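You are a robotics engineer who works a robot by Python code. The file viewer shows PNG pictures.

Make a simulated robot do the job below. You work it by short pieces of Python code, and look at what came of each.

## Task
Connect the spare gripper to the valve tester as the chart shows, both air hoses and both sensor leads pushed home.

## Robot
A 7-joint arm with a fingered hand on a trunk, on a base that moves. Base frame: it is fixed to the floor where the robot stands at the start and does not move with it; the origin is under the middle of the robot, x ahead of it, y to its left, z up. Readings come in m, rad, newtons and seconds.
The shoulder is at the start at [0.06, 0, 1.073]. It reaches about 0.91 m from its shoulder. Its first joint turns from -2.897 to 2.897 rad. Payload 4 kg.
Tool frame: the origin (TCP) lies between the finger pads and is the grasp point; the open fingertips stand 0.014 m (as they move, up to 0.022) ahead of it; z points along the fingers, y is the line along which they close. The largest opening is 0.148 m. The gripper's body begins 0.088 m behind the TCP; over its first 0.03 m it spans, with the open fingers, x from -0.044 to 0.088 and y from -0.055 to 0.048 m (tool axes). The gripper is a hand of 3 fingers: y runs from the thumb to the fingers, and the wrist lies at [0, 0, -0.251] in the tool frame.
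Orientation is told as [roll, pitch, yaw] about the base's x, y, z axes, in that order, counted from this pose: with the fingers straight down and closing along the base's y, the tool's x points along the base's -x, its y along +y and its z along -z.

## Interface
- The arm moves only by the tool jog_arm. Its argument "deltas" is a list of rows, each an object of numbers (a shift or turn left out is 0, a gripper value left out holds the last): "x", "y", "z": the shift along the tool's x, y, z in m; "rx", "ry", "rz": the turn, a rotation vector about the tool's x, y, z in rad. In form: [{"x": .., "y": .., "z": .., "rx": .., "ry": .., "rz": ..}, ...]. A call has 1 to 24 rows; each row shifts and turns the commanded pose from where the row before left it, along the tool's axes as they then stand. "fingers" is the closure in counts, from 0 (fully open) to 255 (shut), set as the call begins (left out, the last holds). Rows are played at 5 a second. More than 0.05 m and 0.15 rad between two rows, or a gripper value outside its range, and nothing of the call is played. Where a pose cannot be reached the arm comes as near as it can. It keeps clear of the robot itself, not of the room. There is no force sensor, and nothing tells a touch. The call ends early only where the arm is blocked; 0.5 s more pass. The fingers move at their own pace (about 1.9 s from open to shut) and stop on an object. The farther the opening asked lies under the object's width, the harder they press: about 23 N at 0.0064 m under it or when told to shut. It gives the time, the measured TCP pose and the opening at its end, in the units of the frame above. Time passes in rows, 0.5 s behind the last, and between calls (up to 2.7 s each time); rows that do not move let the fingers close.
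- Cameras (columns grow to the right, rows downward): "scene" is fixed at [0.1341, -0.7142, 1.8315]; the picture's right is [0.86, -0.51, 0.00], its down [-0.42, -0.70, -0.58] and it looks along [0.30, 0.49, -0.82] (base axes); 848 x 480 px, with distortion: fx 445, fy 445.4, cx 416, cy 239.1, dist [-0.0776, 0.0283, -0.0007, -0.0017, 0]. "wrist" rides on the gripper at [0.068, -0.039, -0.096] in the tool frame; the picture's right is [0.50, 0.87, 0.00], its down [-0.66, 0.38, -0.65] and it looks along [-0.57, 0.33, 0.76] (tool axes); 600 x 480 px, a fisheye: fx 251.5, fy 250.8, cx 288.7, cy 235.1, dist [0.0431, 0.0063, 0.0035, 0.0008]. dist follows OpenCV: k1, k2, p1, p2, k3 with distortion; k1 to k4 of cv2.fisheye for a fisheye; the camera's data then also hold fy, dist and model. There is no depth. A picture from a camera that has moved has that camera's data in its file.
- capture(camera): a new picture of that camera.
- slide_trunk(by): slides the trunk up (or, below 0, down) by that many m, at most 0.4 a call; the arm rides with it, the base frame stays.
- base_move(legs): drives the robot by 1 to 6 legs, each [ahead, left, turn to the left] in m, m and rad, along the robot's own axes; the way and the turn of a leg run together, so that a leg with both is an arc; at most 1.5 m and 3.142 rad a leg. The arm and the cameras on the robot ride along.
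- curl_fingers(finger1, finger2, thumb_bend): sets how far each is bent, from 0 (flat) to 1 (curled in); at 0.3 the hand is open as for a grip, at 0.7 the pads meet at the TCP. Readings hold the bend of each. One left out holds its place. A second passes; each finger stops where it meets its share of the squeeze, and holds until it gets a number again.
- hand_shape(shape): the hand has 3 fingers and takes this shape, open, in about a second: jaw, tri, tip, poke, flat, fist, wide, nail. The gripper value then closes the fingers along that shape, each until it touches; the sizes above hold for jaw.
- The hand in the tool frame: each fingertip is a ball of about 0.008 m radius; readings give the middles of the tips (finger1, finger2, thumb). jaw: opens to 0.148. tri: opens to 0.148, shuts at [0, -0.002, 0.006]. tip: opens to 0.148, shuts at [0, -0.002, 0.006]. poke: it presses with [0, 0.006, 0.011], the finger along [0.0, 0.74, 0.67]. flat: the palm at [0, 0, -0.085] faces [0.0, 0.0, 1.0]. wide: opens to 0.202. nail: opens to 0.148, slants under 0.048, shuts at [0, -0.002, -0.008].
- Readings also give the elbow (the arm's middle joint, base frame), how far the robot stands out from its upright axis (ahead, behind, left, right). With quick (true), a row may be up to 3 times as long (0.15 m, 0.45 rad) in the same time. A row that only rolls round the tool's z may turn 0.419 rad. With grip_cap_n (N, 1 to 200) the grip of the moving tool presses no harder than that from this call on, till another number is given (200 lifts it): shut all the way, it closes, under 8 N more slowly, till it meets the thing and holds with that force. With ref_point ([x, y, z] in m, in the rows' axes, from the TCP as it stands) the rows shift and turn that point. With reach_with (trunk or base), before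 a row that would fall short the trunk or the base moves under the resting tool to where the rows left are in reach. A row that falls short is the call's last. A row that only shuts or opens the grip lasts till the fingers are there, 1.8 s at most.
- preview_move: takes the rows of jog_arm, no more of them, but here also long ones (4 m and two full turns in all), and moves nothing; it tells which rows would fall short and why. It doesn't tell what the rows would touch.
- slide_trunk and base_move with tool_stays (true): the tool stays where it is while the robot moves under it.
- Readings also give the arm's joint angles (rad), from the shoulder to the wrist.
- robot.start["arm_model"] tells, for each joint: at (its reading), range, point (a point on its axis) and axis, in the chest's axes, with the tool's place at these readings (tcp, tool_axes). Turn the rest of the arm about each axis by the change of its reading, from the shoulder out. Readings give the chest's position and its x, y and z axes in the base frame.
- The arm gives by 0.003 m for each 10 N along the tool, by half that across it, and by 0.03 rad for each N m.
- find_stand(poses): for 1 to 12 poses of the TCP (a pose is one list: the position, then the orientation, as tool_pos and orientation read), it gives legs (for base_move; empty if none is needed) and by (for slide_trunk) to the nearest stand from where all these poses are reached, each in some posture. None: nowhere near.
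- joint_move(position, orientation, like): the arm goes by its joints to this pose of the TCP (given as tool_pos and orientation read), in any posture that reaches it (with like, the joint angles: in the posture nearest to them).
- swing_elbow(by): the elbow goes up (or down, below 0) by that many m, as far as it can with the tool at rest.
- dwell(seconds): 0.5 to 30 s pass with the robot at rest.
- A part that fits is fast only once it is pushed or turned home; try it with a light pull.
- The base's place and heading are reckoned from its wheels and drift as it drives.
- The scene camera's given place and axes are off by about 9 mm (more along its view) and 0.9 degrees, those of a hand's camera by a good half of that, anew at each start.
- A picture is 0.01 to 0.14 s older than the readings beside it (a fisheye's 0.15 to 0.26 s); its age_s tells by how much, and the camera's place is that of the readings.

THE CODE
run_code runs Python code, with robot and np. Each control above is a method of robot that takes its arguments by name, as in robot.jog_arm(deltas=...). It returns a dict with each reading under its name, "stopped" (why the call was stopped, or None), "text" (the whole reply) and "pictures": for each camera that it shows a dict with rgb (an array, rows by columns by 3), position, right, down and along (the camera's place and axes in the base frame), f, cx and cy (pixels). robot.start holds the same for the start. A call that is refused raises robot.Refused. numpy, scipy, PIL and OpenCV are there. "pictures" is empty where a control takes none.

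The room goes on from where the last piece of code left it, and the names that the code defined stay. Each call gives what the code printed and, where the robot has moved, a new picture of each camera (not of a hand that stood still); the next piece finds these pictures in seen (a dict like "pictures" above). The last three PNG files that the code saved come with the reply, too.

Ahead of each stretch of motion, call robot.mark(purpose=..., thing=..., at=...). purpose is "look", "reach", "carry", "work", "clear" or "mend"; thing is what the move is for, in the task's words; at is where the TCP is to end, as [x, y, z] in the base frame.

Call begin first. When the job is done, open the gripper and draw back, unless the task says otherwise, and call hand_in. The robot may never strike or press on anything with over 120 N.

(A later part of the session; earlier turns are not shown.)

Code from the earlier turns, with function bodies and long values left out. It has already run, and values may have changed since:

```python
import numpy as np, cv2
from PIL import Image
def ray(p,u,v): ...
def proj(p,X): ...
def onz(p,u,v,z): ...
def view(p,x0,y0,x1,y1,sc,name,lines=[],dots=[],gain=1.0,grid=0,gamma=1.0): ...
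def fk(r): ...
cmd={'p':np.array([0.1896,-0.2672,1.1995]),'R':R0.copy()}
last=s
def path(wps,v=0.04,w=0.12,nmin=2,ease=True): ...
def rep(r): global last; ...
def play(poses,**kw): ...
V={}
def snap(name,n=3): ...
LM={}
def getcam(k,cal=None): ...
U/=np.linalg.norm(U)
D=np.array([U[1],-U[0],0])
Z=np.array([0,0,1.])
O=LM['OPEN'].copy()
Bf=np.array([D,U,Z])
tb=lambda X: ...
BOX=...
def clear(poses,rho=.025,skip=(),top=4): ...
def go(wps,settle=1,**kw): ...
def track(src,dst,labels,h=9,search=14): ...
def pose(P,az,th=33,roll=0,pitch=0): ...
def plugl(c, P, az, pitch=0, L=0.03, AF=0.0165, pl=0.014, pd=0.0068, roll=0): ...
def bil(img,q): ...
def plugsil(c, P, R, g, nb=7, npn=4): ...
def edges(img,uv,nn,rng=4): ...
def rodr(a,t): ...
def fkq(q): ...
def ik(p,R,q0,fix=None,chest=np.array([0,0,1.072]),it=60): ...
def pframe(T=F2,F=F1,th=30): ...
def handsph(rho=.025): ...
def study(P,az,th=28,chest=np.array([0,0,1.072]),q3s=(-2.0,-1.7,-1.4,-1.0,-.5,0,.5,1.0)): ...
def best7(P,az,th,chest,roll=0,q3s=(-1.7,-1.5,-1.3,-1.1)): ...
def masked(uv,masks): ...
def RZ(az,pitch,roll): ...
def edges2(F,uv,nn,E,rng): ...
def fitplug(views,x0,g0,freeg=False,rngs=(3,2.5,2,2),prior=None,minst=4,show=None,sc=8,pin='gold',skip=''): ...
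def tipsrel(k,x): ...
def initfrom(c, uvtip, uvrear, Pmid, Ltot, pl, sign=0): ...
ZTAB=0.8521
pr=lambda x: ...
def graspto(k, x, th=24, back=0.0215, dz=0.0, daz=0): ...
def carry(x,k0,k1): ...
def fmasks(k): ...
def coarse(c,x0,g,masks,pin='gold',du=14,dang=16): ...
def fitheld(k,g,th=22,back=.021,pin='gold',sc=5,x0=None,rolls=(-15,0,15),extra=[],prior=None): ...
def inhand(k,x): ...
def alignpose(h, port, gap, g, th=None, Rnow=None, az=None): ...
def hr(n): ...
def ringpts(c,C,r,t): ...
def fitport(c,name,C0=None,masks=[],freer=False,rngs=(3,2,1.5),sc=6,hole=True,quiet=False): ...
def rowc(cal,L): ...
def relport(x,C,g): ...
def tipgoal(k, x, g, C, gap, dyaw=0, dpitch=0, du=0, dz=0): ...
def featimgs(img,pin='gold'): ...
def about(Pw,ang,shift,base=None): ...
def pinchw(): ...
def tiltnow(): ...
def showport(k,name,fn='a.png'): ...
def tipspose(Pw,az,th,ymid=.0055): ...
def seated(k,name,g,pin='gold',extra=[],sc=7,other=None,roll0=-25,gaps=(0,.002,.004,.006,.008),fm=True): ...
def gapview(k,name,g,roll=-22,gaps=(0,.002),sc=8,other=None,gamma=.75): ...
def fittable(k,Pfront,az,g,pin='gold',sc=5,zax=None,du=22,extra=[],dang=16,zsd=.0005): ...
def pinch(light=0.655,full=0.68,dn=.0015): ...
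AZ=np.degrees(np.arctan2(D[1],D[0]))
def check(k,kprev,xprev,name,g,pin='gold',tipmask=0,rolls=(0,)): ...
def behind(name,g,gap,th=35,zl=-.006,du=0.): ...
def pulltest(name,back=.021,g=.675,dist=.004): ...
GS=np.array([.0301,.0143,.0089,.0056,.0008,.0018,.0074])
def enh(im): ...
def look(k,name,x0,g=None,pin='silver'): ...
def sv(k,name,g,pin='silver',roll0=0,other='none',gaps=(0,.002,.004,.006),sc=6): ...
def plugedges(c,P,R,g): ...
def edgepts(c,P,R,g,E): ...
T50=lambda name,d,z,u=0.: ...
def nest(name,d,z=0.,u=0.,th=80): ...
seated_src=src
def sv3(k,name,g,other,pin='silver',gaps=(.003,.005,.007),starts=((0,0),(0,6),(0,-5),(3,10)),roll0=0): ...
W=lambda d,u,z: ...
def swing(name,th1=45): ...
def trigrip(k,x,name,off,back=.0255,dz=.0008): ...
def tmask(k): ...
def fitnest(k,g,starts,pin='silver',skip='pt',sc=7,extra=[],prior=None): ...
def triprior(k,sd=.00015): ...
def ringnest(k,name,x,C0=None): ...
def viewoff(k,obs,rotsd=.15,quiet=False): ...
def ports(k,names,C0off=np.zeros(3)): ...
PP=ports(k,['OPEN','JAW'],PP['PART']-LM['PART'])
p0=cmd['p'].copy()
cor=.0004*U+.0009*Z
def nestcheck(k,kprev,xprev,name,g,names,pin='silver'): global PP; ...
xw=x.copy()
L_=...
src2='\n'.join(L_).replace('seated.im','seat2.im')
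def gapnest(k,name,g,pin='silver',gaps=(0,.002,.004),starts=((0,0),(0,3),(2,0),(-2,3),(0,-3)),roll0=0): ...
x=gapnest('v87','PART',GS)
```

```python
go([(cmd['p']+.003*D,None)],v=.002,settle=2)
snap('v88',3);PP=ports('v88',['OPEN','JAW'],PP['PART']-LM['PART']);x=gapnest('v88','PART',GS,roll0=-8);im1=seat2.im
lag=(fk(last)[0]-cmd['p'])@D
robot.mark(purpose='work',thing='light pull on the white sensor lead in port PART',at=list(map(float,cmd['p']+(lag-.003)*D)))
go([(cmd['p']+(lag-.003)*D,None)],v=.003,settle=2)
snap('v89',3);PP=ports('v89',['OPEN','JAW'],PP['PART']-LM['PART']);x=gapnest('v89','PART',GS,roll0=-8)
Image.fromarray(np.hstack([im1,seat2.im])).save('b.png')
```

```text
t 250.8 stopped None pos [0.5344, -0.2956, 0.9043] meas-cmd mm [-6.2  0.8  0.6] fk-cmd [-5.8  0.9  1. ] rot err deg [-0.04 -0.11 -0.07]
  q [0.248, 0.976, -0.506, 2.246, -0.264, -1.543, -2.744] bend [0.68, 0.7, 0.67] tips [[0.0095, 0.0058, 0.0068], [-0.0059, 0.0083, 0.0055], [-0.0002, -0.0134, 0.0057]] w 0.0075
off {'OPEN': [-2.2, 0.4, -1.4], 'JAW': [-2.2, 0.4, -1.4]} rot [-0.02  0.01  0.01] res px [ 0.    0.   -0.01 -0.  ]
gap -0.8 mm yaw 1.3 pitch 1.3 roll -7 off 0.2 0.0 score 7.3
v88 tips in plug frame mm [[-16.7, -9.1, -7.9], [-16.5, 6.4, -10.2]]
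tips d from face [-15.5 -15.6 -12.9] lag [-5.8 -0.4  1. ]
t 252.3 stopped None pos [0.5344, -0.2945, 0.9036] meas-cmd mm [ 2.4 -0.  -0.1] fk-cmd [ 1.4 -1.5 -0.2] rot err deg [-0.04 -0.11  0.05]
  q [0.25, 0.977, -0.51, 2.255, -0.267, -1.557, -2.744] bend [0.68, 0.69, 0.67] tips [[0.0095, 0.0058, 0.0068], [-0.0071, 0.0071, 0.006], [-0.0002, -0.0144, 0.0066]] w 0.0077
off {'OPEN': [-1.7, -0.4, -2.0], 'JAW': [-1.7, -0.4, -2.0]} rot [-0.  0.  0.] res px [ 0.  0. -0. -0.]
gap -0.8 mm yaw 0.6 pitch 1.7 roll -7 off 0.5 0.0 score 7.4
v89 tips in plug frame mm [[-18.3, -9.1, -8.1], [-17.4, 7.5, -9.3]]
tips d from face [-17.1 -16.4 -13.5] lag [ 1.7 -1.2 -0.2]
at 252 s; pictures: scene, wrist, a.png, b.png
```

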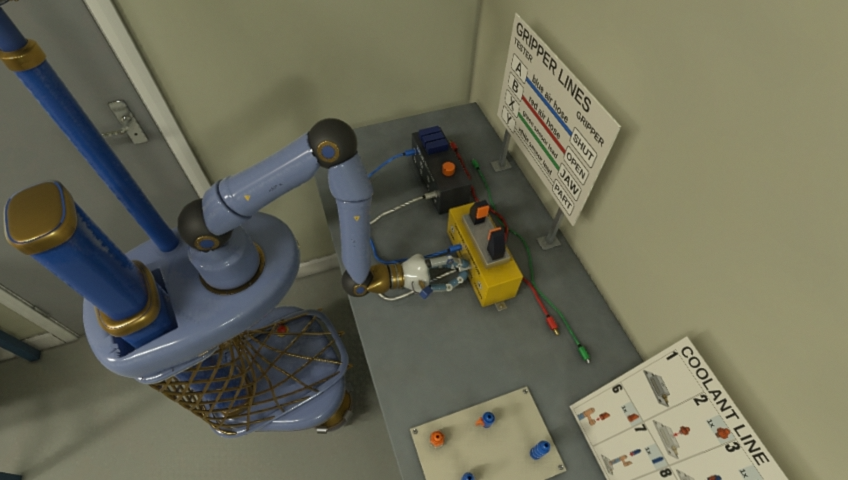

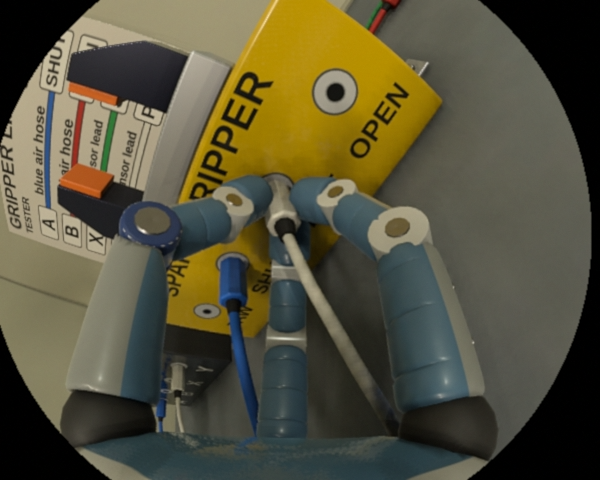

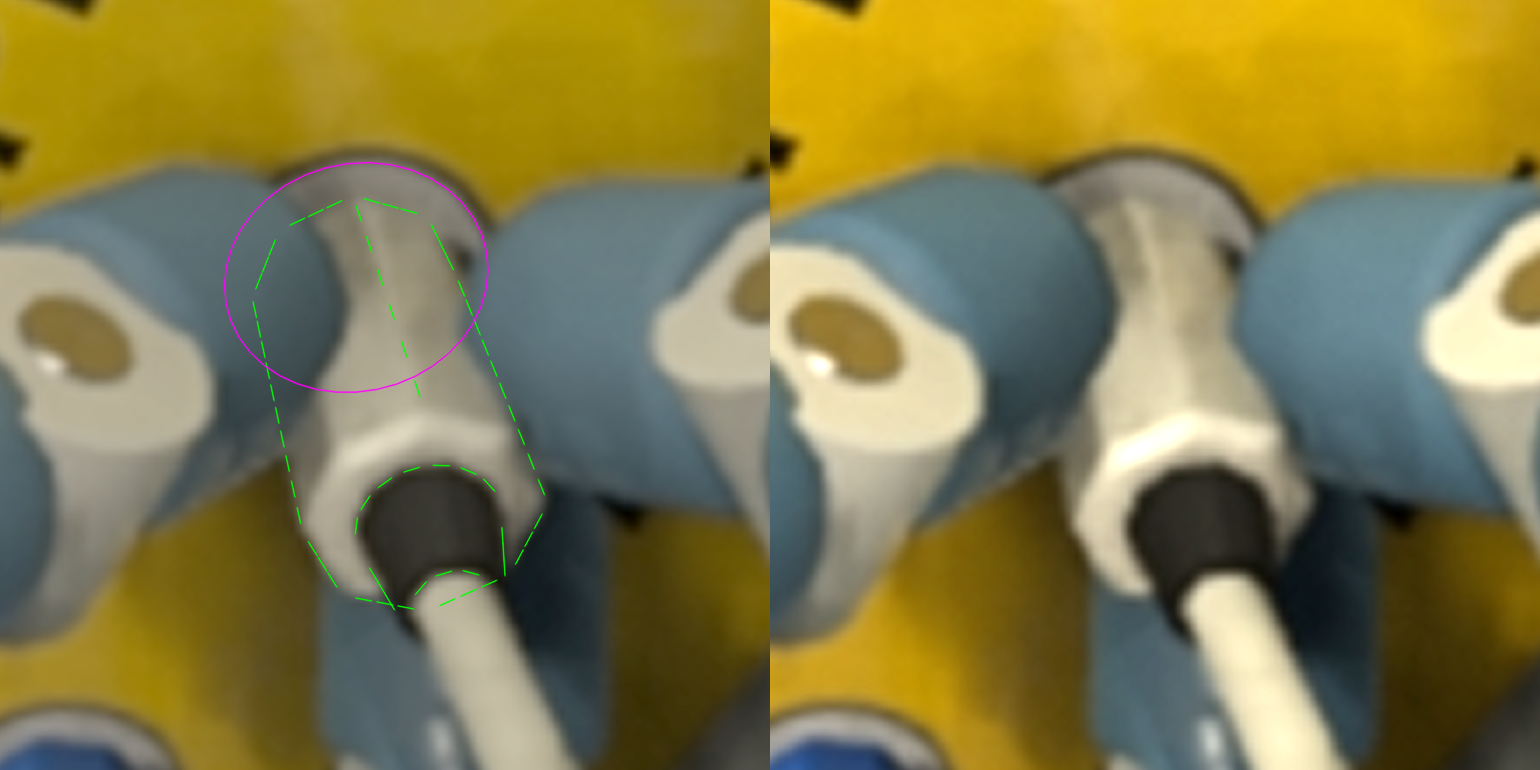

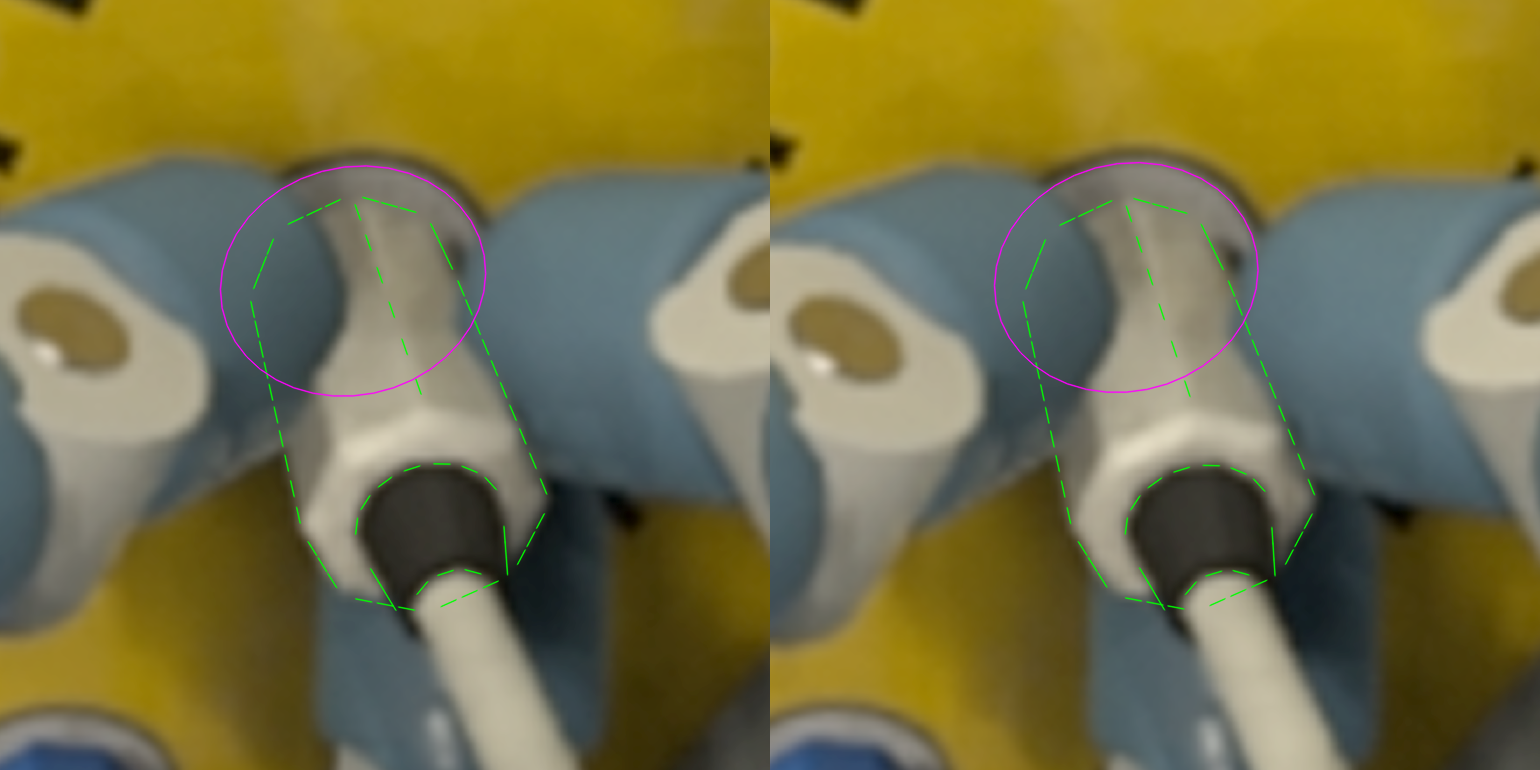

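```python
print({k:v for k,v in robot.start.items() if k not in('pictures','text','arm_model')})
for q4 in(.035,.2,.3,.4,.5,.6,.8):
    p,R,J,pt=fkq([0,1,0,q4,0,0,0]);print(q4,np.linalg.norm(pt[5]-pt[1]).round(3),end='; ')
p,R,J,pt=fkq([0,0,0,0,0,0,0]);print();print(pt.round(3),p.round(3))
c=getcam('v89.s')
view(c,400,110,640,400,4,'a.png',grid=20,gamma=.8)
view(c,60,170,400,460,4,'b.png',grid=20,gamma=.8)
```

```text
{'stopped': None, 't': 0.0, 'tool_pos': [0.1892, -0.2675, 1.1983], 'orientation': [0.0, 0.001, 0.002], 'gripper_width': 0.1478, 'shape': 'jaw', 'bend': [0.3, 0.3, 0.3], 'fingertips': [[0.0718, 0.0415, 0.0064], [-0.0706, 0.0408, 0.0056], [-0.0001, -0.0821, 0.0058]], 'joint angles': [-0.101, -0.365, -0.881, 1.747, -0.279, 1.63, -2.334], 'elbow': [-0.0335, -0.0372, 1.3956], 'trunk travel left (down, up)': [-0.508, 0.082], 'robot x, y, heading': [0.0005, 0.0024, -0.003], 'stands out': [0.272, 0.285, 0.309, 0.358], 'chest position': [0.0008, 0.0002, 1.0734], 'chest axes': [[1.0, 0.0, 0.0001], [0.0, 1.0, 0.0], [-0.0001, 0.0, 1.0]]}
0.035 0.661; 0.2 0.664; 0.3 0.664; 0.4 0.661; 0.5 0.658; 0.6 0.652; 0.8 0.636; 
[[ 0.06   0.    -0.162]
 [ 0.06  -0.     0.   ]
 [ 0.06  -0.     0.101]
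 [ 0.097  0.     0.337]
 [ 0.06  -0.     0.44 ]
 [ 0.06   0.     0.66 ]
 [ 0.06   0.     0.73 ]] [0.06  0.    0.911]
at 252 s; pictures: a.png, b.png
```

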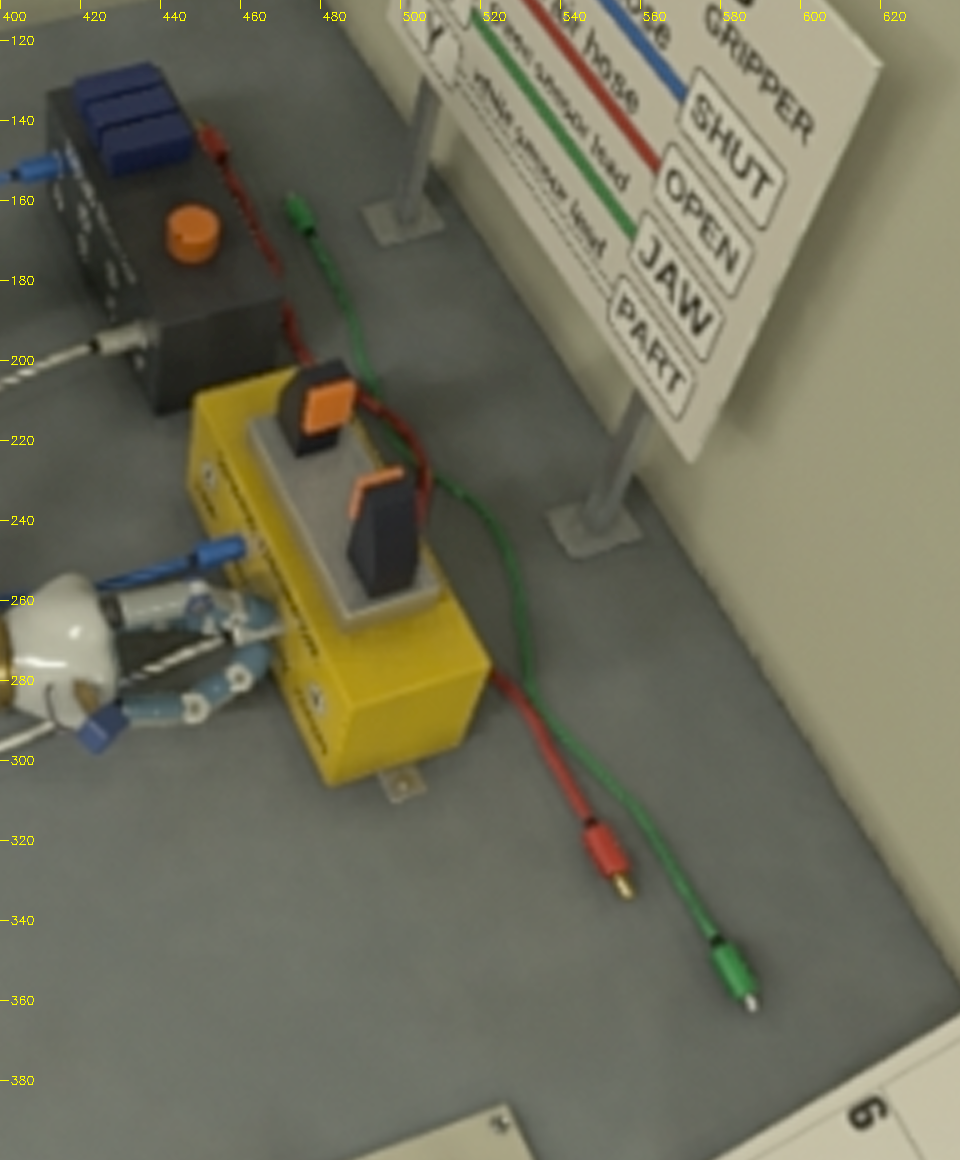

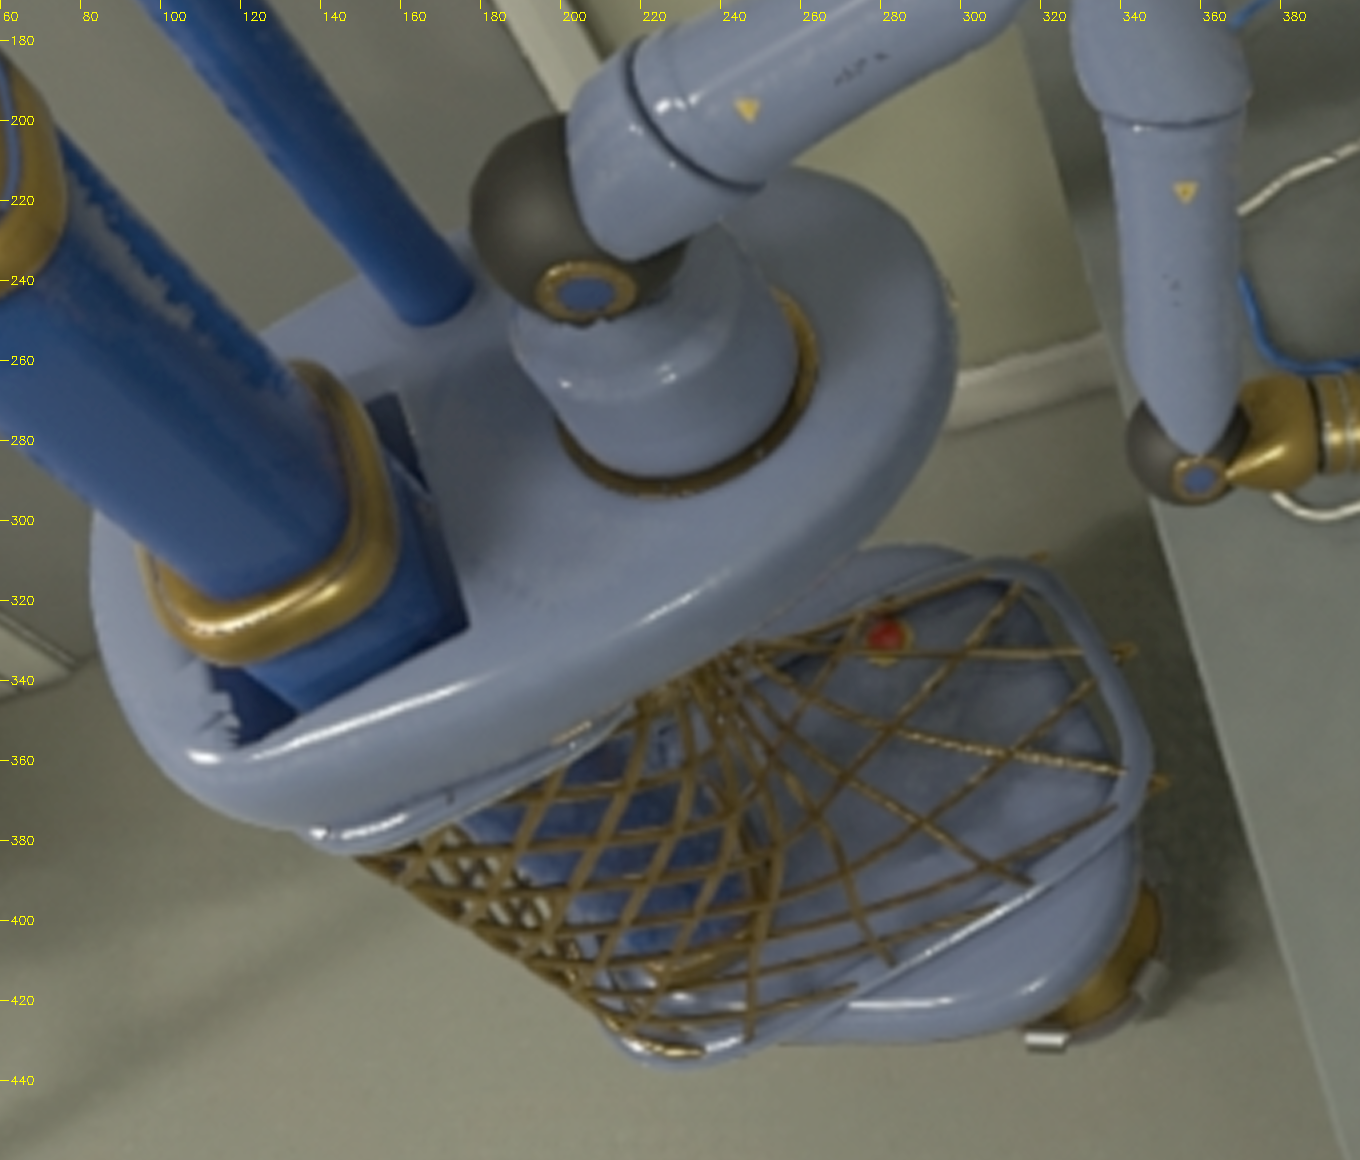

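```python
a=view(getcam('v72.w'),0,0,600,480,1.6,None,grid=40,gamma=.7);b=view(getcam('v73.w'),0,0,600,480,1.6,None,grid=40,gamma=.7)
Image.fromarray(np.hstack([a,b])).save('a.png')
a=view(getcam('v0.w'),0,0,600,480,1.6,None,grid=40,gamma=.7);b=view(getcam('v1.w'),0,0,600,480,1.6,None,grid=40,gamma=.7)
Image.fromarray(np.hstack([a,b])).save('b.png')
a=view(getcam('v46.w'),120,220,480,480,2.6,None,grid=20,gamma=.7);b=view(getcam('v0.s'),0,0,848,480,1.1,None,grid=40,gamma=.7)
Image.fromarray(np.hstack([a[:528],b[:528]])).save('c.png')
```

```text
at 252 s; pictures: a.png, b.png, c.png
```

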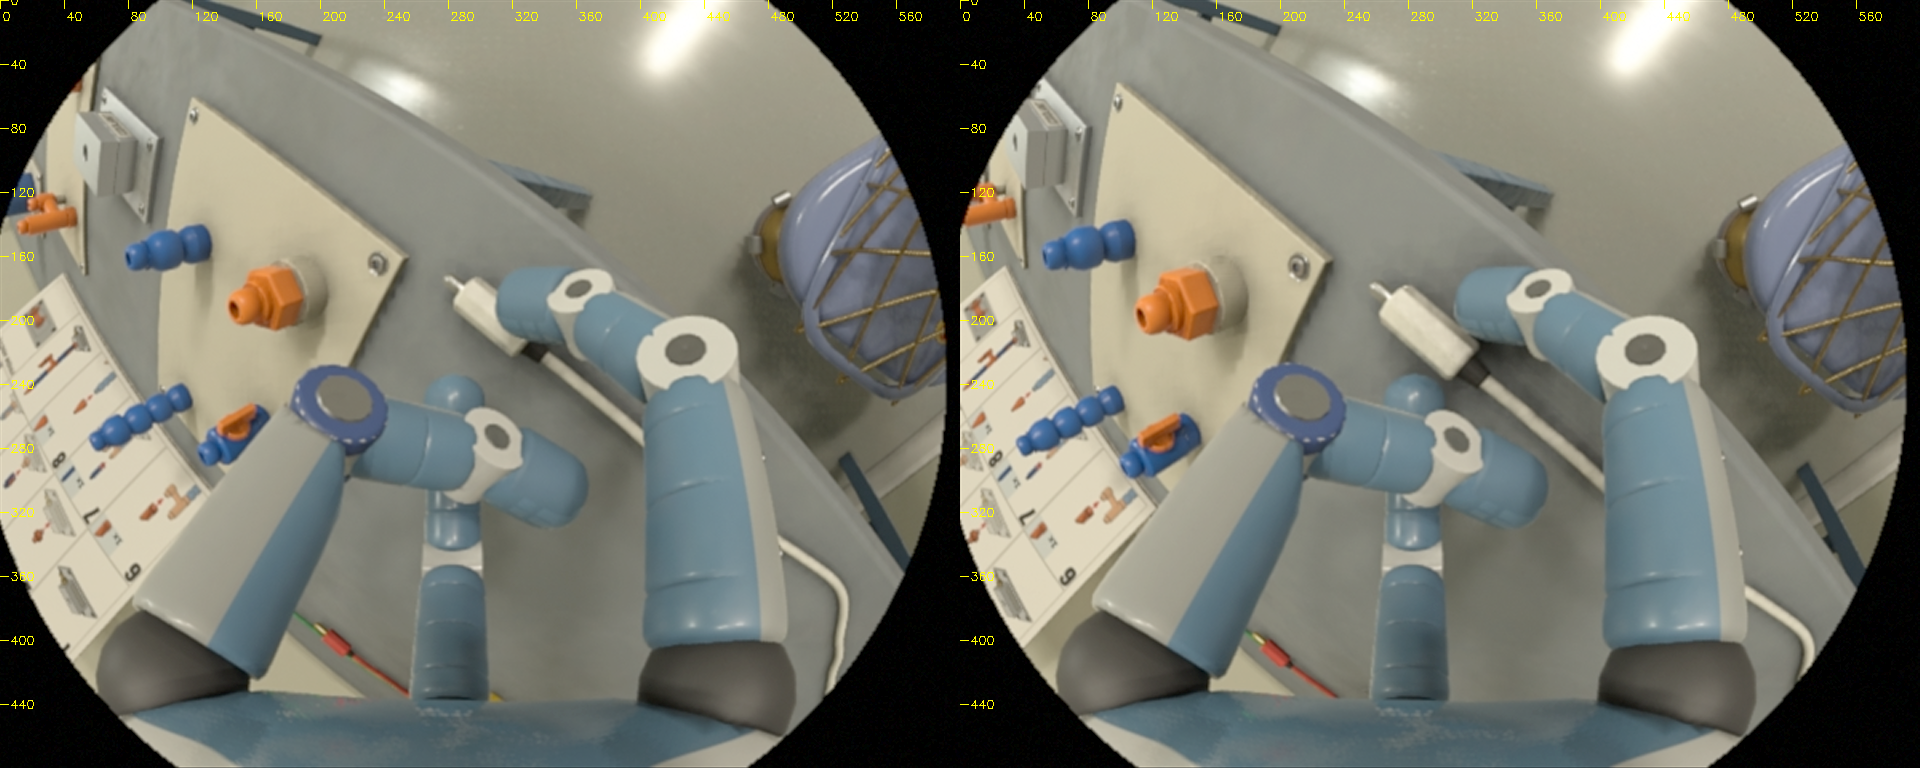

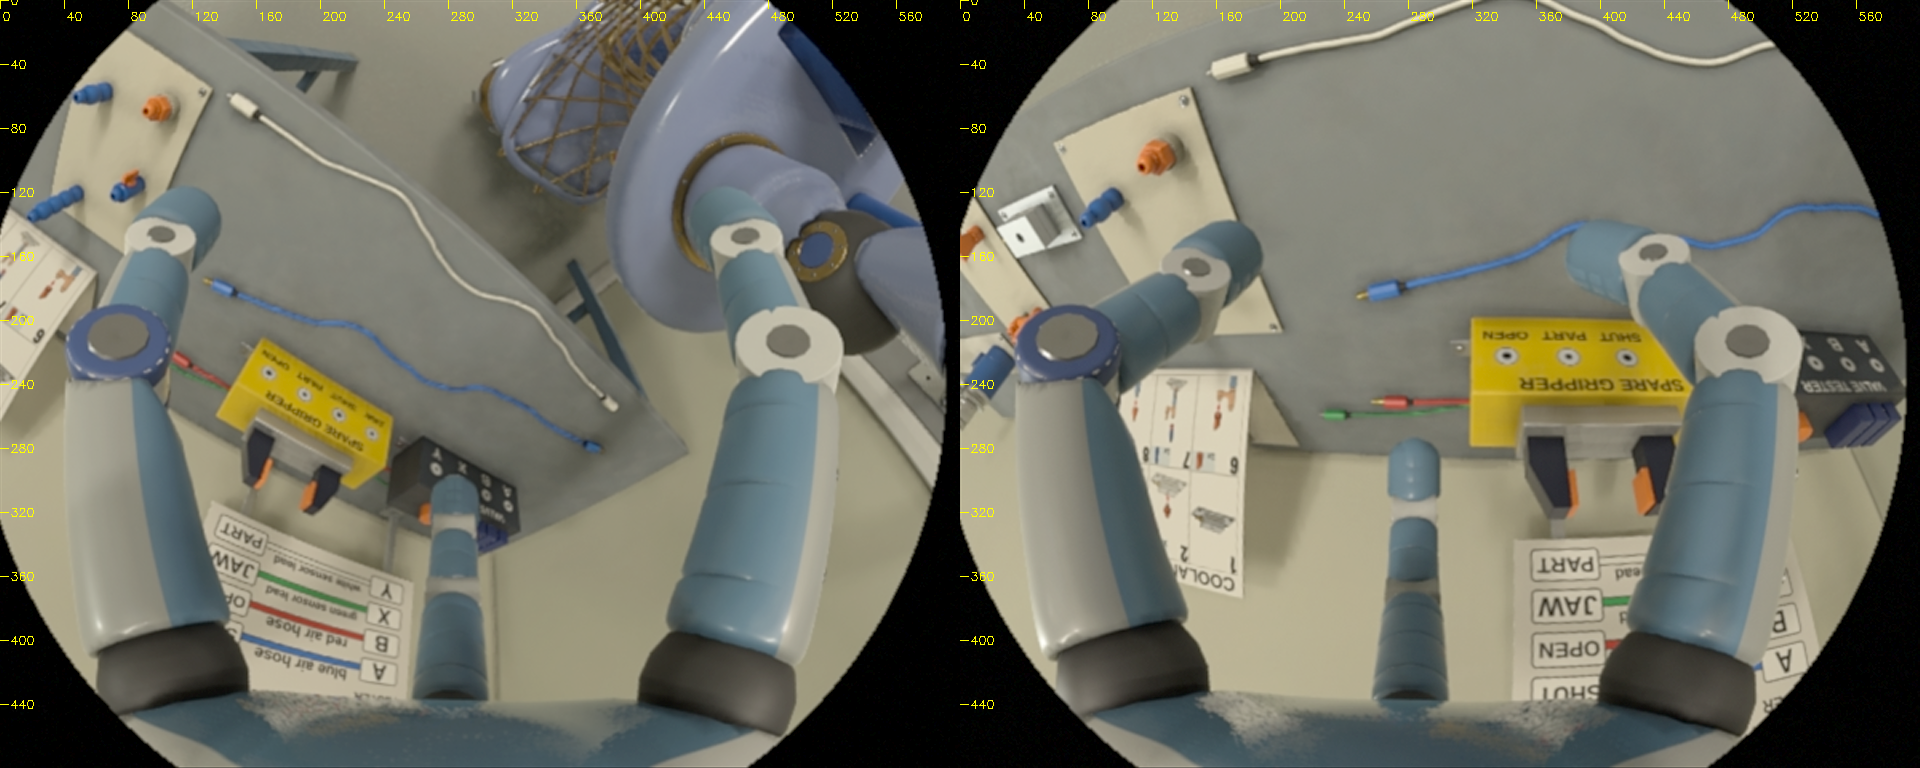

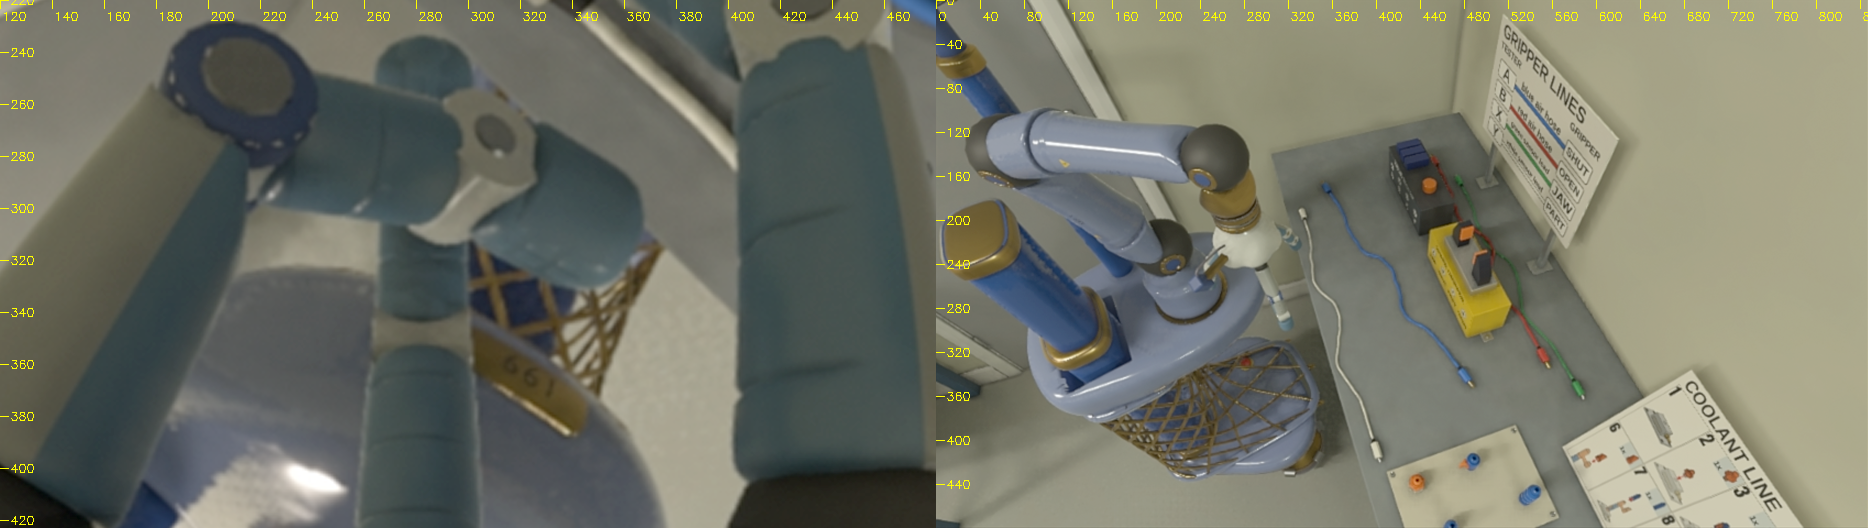

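```python
for k,u,v in(('v72.w',368,126),('v0.w',222,42),('v72.w',528,285),('v0.w',356,164)):
    print(k,tb(onz(getcam(k),u,v,0)).round(3))
c=getcam('v46.w')
for u,v in((301,345),(343,372),(338,387),(301,360),(260,322),(215,323),(371,420)):
    o,d_=ray(c,u,v);print((u,v),[(o+d_*(xx-o[0])/d_[0]).round(3).tolist() for xx in(.225,.2,.15)])
c=getcam('v89.s')
for u,v in((298,245),(290,280),(260,313),(200,343),(120,365)):print((u,v),onz(c,u,v,.89).round(3))
for u,v in((276,308),(240,333),(200,354),(140,379)):
    o,d_=ray(c,u,v);print((u,v),[(o+d_*(zz-o[2])/d_[2]).round(3).tolist() for zz in(.86,.83,.80)])
view(getcam('v47.w'),160,300,400,440,6,'a.png',grid=20,gamma=.7)
```

```text
v72.w [-0.253 -0.306 -0.853]
v0.w [-0.248 -0.3   -0.853]
v72.w [-0.255  0.649 -0.853]
v0.w [-0.247  0.645 -0.853]
(301, 345) [[0.225, 0.065, 0.83], [0.2, 0.062, 0.811], [0.15, 0.056, 0.772]]
(343, 372) [[0.225, 0.011, 0.83], [0.2, 0.002, 0.811], [0.15, -0.017, 0.773]]
(338, 387) [[0.225, 0.01, 0.85], [0.2, 0.001, 0.833], [0.15, -0.018, 0.799]]
(301, 360) [[0.225, 0.058, 0.846], [0.2, 0.053, 0.829], [0.15, 0.045, 0.794]]
(260, 322) [[0.225, 0.114, 0.836], [0.2, 0.117, 0.817], [0.15, 0.122, 0.78]]
(215, 323) [[0.225, 0.147, 0.87], [0.2, 0.154, 0.855], [0.15, 0.166, 0.827]]
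(371, 420) [[0.225, -0.036, 0.864], [0.2, -0.051, 0.849], [0.15, -0.081, 0.819]]
(298, 245) [ 0.226 -0.016  0.89 ]
(290, 280) [ 0.168 -0.101  0.89 ]
(260, 313) [ 0.074 -0.147  0.89 ]
(200, 343) [-0.07  -0.147  0.89 ]
(120, 365) [-0.239 -0.106  0.89 ]
(276, 308) [[0.11, -0.136, 0.86], [0.109, -0.119, 0.83], [0.108, -0.101, 0.8]]
(240, 333) [[0.013, -0.154, 0.86], [0.009, -0.136, 0.83], [0.005, -0.119, 0.8]]
(200, 354) [[-0.084, -0.156, 0.86], [-0.091, -0.138, 0.83], [-0.098, -0.121, 0.8]]
(140, 379) [[-0.219, -0.144, 0.86], [-0.23, -0.126, 0.83], [-0.241, -0.108, 0.8]]
at 252 s; pictures: a.png
```

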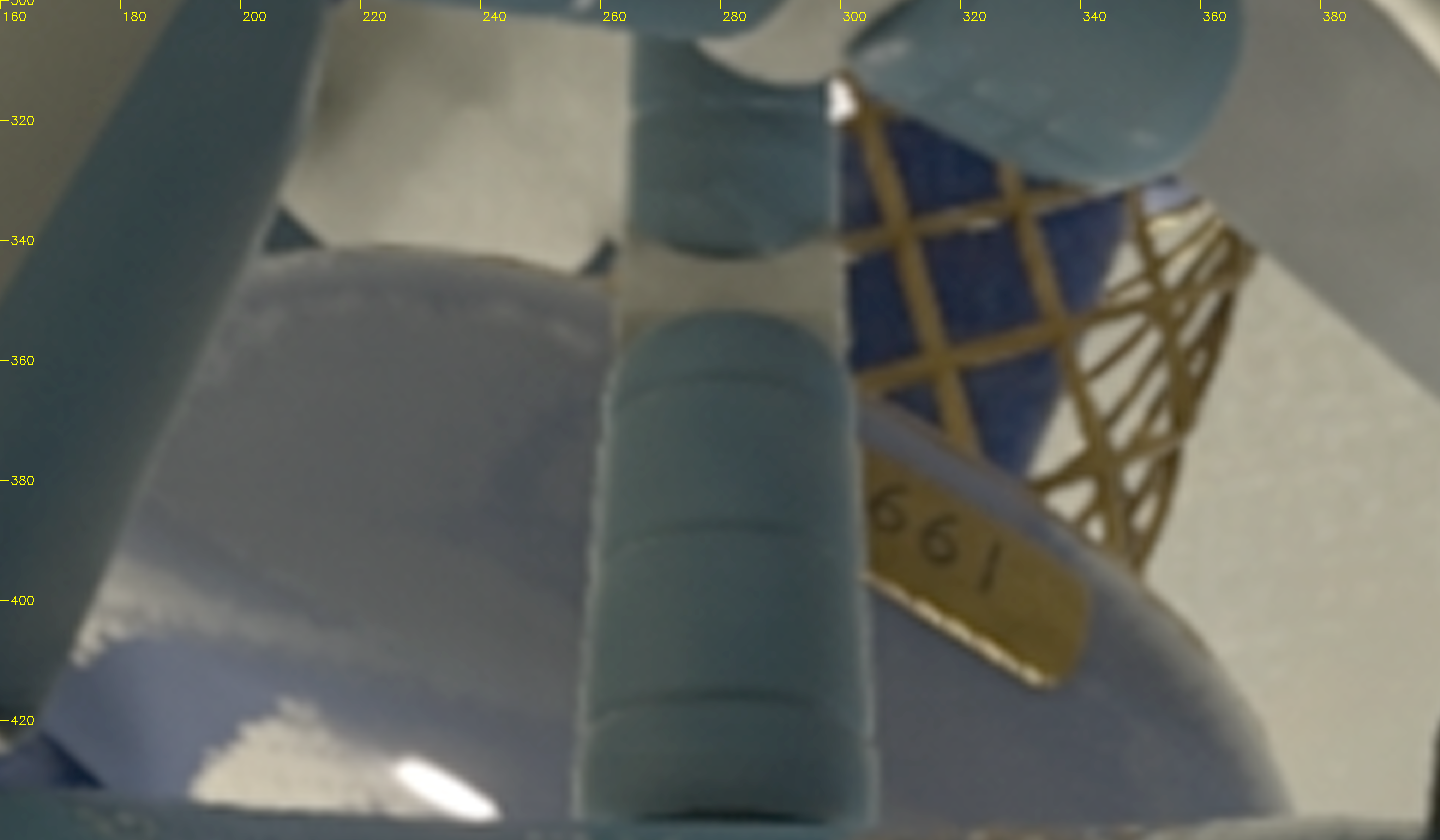

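```python
BOX['plugPART']=([-.04,tb(LM['PART'])[1]-.008,.046],[0,tb(LM['PART'])[1]+.008,.064])
c=getcam('v89.s');za=ZTAB+.0075
rRr=onz(c,548.3,317,za);rRf=onz(c,554,327.5,za);gRr=onz(c,579.6,346.7,za);gRf=onz(c,585.5,357,za)
for a_,b_ in((rRr,rRf),(gRr,gRf)): print(a_,tb(a_).round(3),tb(b_).round(3),np.degrees(np.arctan2(*(b_-a_)[1::-1])))
print('green near red plug',[tb(onz(c,u,v,ZTAB+.003)).round(3) for u,v in((550,302),(558,312),(563,321),(569,331))])
a=view(c,535,300,575,340,16,None,grid=5);b=view(c,563,332,603,372,16,None,grid=5);Image.fromarray(np.hstack([a,b])).save('a.png')
S1=W(-.485,.02,0)[:2];print('S1',S1,list(LM))
ch=np.array([*S1,1.152])
def armclear(pt):
    best={}
    for a_,b_,r_ in((pt[3],pt[5],.042),(pt[1],pt[3],.055)):
        X=(a_+np.outer(np.linspace(0,1,12),b_-a_)-O)@Bf.T
        for k_,(lo,hi) in BOX.items():
            d=np.linalg.norm(np.maximum(np.maximum(np.array(lo)-X,X-np.array(hi)),0),axis=1).min()-r_;best[k_]=min(best.get(k_,9),round(d,3))
    return sorted(best.items(),key=lambda a:a[1])[:2]
q=np.array([.3,.5,-.4,2.1,-.3,.3,-2.4])
seq=[('pre',pose(W(-.01,-.21,.28),-55,30)),('hov',pose(W(.141,-.121,.06),-103,30)),('red',pose(W(.141,-.121,.008),-103,30)),('up',pose(W(.14,-.135,.3),-85,42)),('up2',pose(W(.13,-.14,.55),-50,58)),('high',pose(W(.07,-.15,.72),-22,68)),('front',pose(W(-.05,-.15,.72),AZ,68)),('mid',pose(W(-.06,.15,.36),AZ,48)),('B',pose(LM['B']-.03*D,AZ,30)),('B35',pose(LM['B']-.03*D,AZ,35)),('m',pose(W(-.05,.1,.3),-30,30)),('pre',pose(W(.03,-.2,.2),-70,30)),('green',pose(W(.176,-.212,.008),-105,30))]
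for nm,(p,R) in seq:
    q,pt=ik(p,R,q,chest=ch);print(nm,q.round(2),'elbow',tb(pt[3]).round(2),armclear(pt),end=' ');clear([(p,R)],rho=.02,skip=('table',),top=2)
q=np.array([.9,.5,0,2.1,0,0,-2.6])
```

```text
[ 0.6547 -0.4982  0.8596] [ 0.139 -0.112  0.007] [ 0.139 -0.141  0.007] -102.86668779263302
[ 0.6672 -0.5945  0.8596] [ 0.173 -0.203  0.007] [ 0.173 -0.23   0.007] -102.17165625642154
green near red plug [array([ 0.164, -0.076,  0.002]), array([ 0.17 , -0.107,  0.002]), array([ 0.17 , -0.132,  0.002]), array([ 0.171, -0.159,  0.002])]
S1 [ 0.0751 -0.2318] ['A', 'B', 'JAW', 'OPEN', 'PART', 'SHUT', 'X', 'Y', 'bb', 'bolt', 'cc1', 'cc2', 'ch3', 'ch4', 'pl1', 'pl2', 'tc', 'wb', 'yb', 'yt', 'ytb', 'bpin', 'pl3', 'sc1', 'sc2', 'sc3', 'tab1', 'tab2']
pre [ 0.38  0.09 -0.32  1.99 -0.2   0.57 -2.73] elbow [-0.36  0.01  0.63] [('table', np.float64(0.27)), ('cchart', np.float64(0.307))] clear [('cchart', (0.1279, 'f12', 0)), ('nozzles', (0.1858, 'f12', 0))]
hov [ 0.06  0.99 -0.37  1.3  -0.28  0.88 -1.43] elbow [-0.13  0.07  0.46] [('chart', np.float64(0.057)), ('jaws', np.float64(0.066))] clear [('yellow', (0.0332, 'f10', 0)), ('chart', (0.0485, 'palm-0.25', 0))]
red [ 0.07  1.09 -0.37  1.28 -0.28  0.81 -1.39] elbow [-0.11  0.07  0.42] [('jaws', np.float64(0.026)), ('chart', np.float64(0.057))] clear [('yellow', (0.0163, 'palm-0.12', 0)), ('jaws', (0.0291, 'palm-0.25', 0))]
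up [-0.07  0.56 -0.48  1.4  -0.51  0.99 -1.73] elbow [-0.22  0.08  0.57] [('chart', np.float64(0.112)), ('wall', np.float64(0.178))] clear [('chart', (0.0953, 'palm-0.12', 0)), ('wall', (0.1295, 'f20', 0))]
up2 [-0.09  0.11 -0.48  1.39 -0.54  0.79 -2.43] elbow [-0.35  0.04  0.63] [('table', np.float64(0.27)), ('wall', np.float64(0.307))] clear [('wall', (0.1614, 'f22', 0)), ('chart', (0.1748, 'f21', 0))]
high [-0.04  0.   -0.76  1.07  0.39  0.95 -3.51] elbow [-0.39  0.02  0.64] [('table', np.float64(0.27)), ('nozzles', np.float64(0.359))] clear [('wall', (0.2291, 'f22', 0)), ('chart', (0.337, 'f21', 0))]
front [-0.12 -0.36 -0.72  1.28  0.25  1.05 -3.62] elbow [-0.51 -0.02  0.62] [('table', np.float64(0.27)), ('nozzles', np.float64(0.359))] clear [('wall', (0.3519, 'f12', 0)), ('chart', (0.4113, 'f22', 0))]
mid [ 0.48 -0.52  0.58  2.35  0.    0.44 -2.77] elbow [-0.56  0.09  0.61] [('table', np.float64(0.27)), ('nozzles', np.float64(0.359))] clear [('jaws', (0.1656, 'f12', 0)), ('rail', (0.239, 'f12', 0))]
B [ 1.92 -0.87  2.47  1.78  0.15  0.33 -2.24] elbow [-0.37  0.3   0.5 ] [('valves', np.float64(0.185)), ('tester', np.float64(0.196))] clear [('plugA', (0.008, 'f21', 0)), ('tester', (0.0191, 'th0', 0))]
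B35 [ 1.82 -0.92  2.38  1.82  0.15  0.26 -2.17] elbow [-0.39  0.32  0.48] [('valves', np.float64(0.192)), ('tester', np.float64(0.2))] clear [('plugA', (0.0083, 'f21', 0)), ('tester', (0.0223, 'f12', 0))]
m [ 0.83 -0.29  0.82  2.21 -0.08  0.68 -2.54] elbow [-0.47  0.1   0.63] [('table', np.float64(0.27)), ('jaws', np.float64(0.329))] clear [('jaws', (0.1066, 'f22', 0)), ('rail', (0.1775, 'f22', 0))]
pre [ 1.23  0.44  0.84  1.95 -1.08  0.76 -1.65] elbow [-0.31 -0.09  0.59] [('jaws', np.float64(0.213)), ('cchart', np.float64(0.247))] clear [('cchart', (0.1066, 'th0', 0)), ('nozzles', (0.1156, 'f12', 0))]
green [ 0.66  1.29  0.56  0.93 -1.19  1.19 -1.22] elbow [-0.12 -0.09  0.36] [('chart', np.float64(0.083)), ('jaws', np.float64(0.086))] clear [('chart', (0.0752, 'palm-0.25', 0)), ('wall', (0.0754, 'f20', 0))]
at 252 s; pictures: a.png
```

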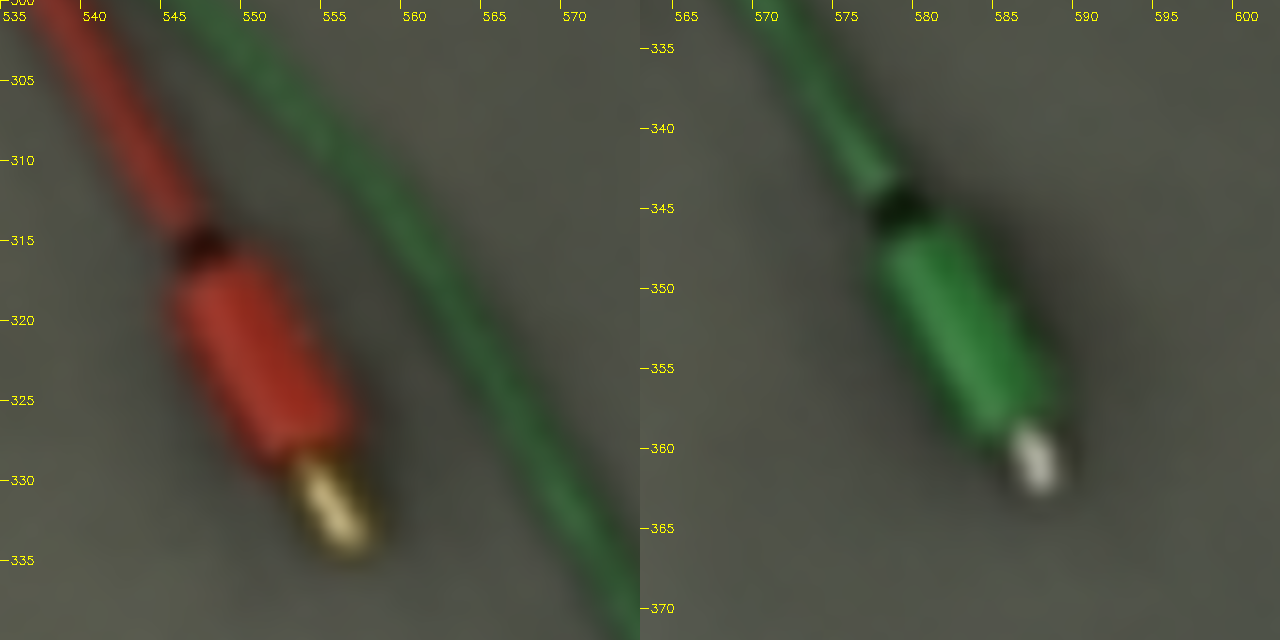

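```python
w1=nest('PART',-.05,.016,th=76);w2=tipspose(LM['PART']-.06*D+.05*Z-.005*U,AZ-3,55,ymid=0);w3=pose(W(-.104,.01,.17),-55,30)
robot.mark(purpose='clear',thing='white sensor lead, now home in port PART',at=list(map(float,w2[0])))
rep(robot.curl_fingers(finger1=.625,finger2=.625,thumb_bend=.615))
ps=path([w1,w2],v=.025,w=.12);clear(ps,rho=.022);play(ps)
snap('v90',2)
rep(robot.curl_fingers(finger1=.635,finger2=.635,thumb_bend=1.0))
robot.mark(purpose='reach',thing='right plug of the red air hose',at=list(map(float,pose(W(.139,-.119,.008),-103,30)[0])))
go([w3],v=.04,w=.13,settle=0)
def chestT(r):
    return np.array(r['chest position']),np.array(r['chest axes']).T
r0=last;r=robot.slide_trunk(by=.08);cmd['p']=cmd['p']+(r['chest position'][2]-r0['chest position'][2])*Z;rep(r);print(r['text'])
w,sc=snap('v91',3)
c=getcam('v90.w');u,v=np.round(proj(c,LM['PART']-.015*D));view(c,u-36,v-36,u+36,v+36,10,'a.png',gamma=.75)
```

```text
t 253.6 stopped None pos [0.5323, -0.2953, 0.9027] meas-cmd mm [ 0.3 -0.8 -1. ] fk-cmd [ 0.3 -1.6 -1.2] rot err deg [0.04 0.11 0.16]
  q [0.25, 0.977, -0.511, 2.257, -0.269, -1.555, -2.744] bend [0.62, 0.62, 0.6] tips [[0.0194, 0.0125, 0.006], [-0.0205, 0.0117, 0.0053], [-0.0006, -0.0253, 0.0058]] w 0.0268
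clear [('plugPART', (0.0018, 'f12', 0)), ('plugSHUT', (0.006, 'f21', 0)), ('yellow', (0.0195, 'f22', 0)), ('table', (0.0249, 'th2', 0))]
t 255.4 stopped None pos [0.4928, -0.2944, 0.9609] meas-cmd mm [ 0.6 -2.4 -0. ] fk-cmd [-0.  -2.  -0.5] rot err deg [-0.23 -0.18 -0.01]
  q [0.065, 0.508, -0.829, 2.304, -0.935, -0.853, -2.396] bend [0.62, 0.62, 0.61] tips [[0.0194, 0.0125, 0.006], [-0.0199, 0.0108, 0.006], [-0.0006, -0.0253, 0.0058]] w 0.0268
t 256.6 stopped None pos [0.4932, -0.2942, 0.9606] meas-cmd mm [ 1.  -2.2 -0.3] fk-cmd [ 0.1 -1.  -1.1] rot err deg [-0.23 -0.18 -0.01]
  q [0.063, 0.508, -0.829, 2.306, -0.934, -0.853, -2.396] bend [0.63, 0.63, 1.0] tips [[0.0178, 0.0112, 0.0054], [-0.0184, 0.0103, 0.0071], [0.0003, 0.0265, -0.0348]] w 0.0318
t 258.9 stopped None pos [0.4493, -0.3332, 1.0336] meas-cmd mm [ 2.1 -3.7  1.3] fk-cmd [ 2.  -3.4  0.6] rot err deg [ 0.13 -0.12  0.07]
  q [-0.428, 0.525, -1.344, 1.955, -2.402, -0.618, -0.305] bend [0.63, 0.63, 1.0] tips [[0.0178, 0.0112, 0.0054], [-0.0184, 0.0103, 0.0071], [0.0004, 0.029, -0.0393]] w 0.0361
t 260.4 stopped None pos [0.4505, -0.3312, 1.1123] meas-cmd mm [ 3.3 -1.7  1.2] fk-cmd [ 2.4 -0.8  0.7] rot err deg [ 0.01 -0.06  0.12]
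  q [-0.435, 0.532, -1.354, 1.955, -2.393, -0.627, -0.312] bend [0.63, 0.63, 1.0] tips [[0.0178, 0.0112, 0.0054], [-0.0184, 0.0103, 0.0071], [0.0004, 0.029, -0.0393]] w 0.0356
t: 260.4
tool_pos: [0.4505, -0.3312, 1.1123]
orientation: [-0.524, -0.001, 0.613]
gripper_width: 0.0356
shape: fingers
bend: [0.63, 0.63, 1.0]
fingertips: [[0.0178, 0.0112, 0.0054], [-0.0184, 0.0103, 0.0071], [0.0004, 0.029, -0.0393]]
joint angles: [-0.435, 0.532, -1.354, 1.955, -2.393, -0.627, -0.312]
elbow: [0.2365, 0.044, 1.4399]
trunk travel left (down, up): [-0.588, 0.002]
robot x, y, heading: [0.0005, 0.0024, -0.003]
stands out: [0.477, 0.285, 0.309, 0.379]
chest position: [-0.0, 0.0011, 1.1524]
chest axes: [[1.0, 0.0, 0.0], [0.0, 1.0, -0.0001], [0.0, 0.0001, 1.0]]
at 260 s; pictures: scene, wrist, a.png
```

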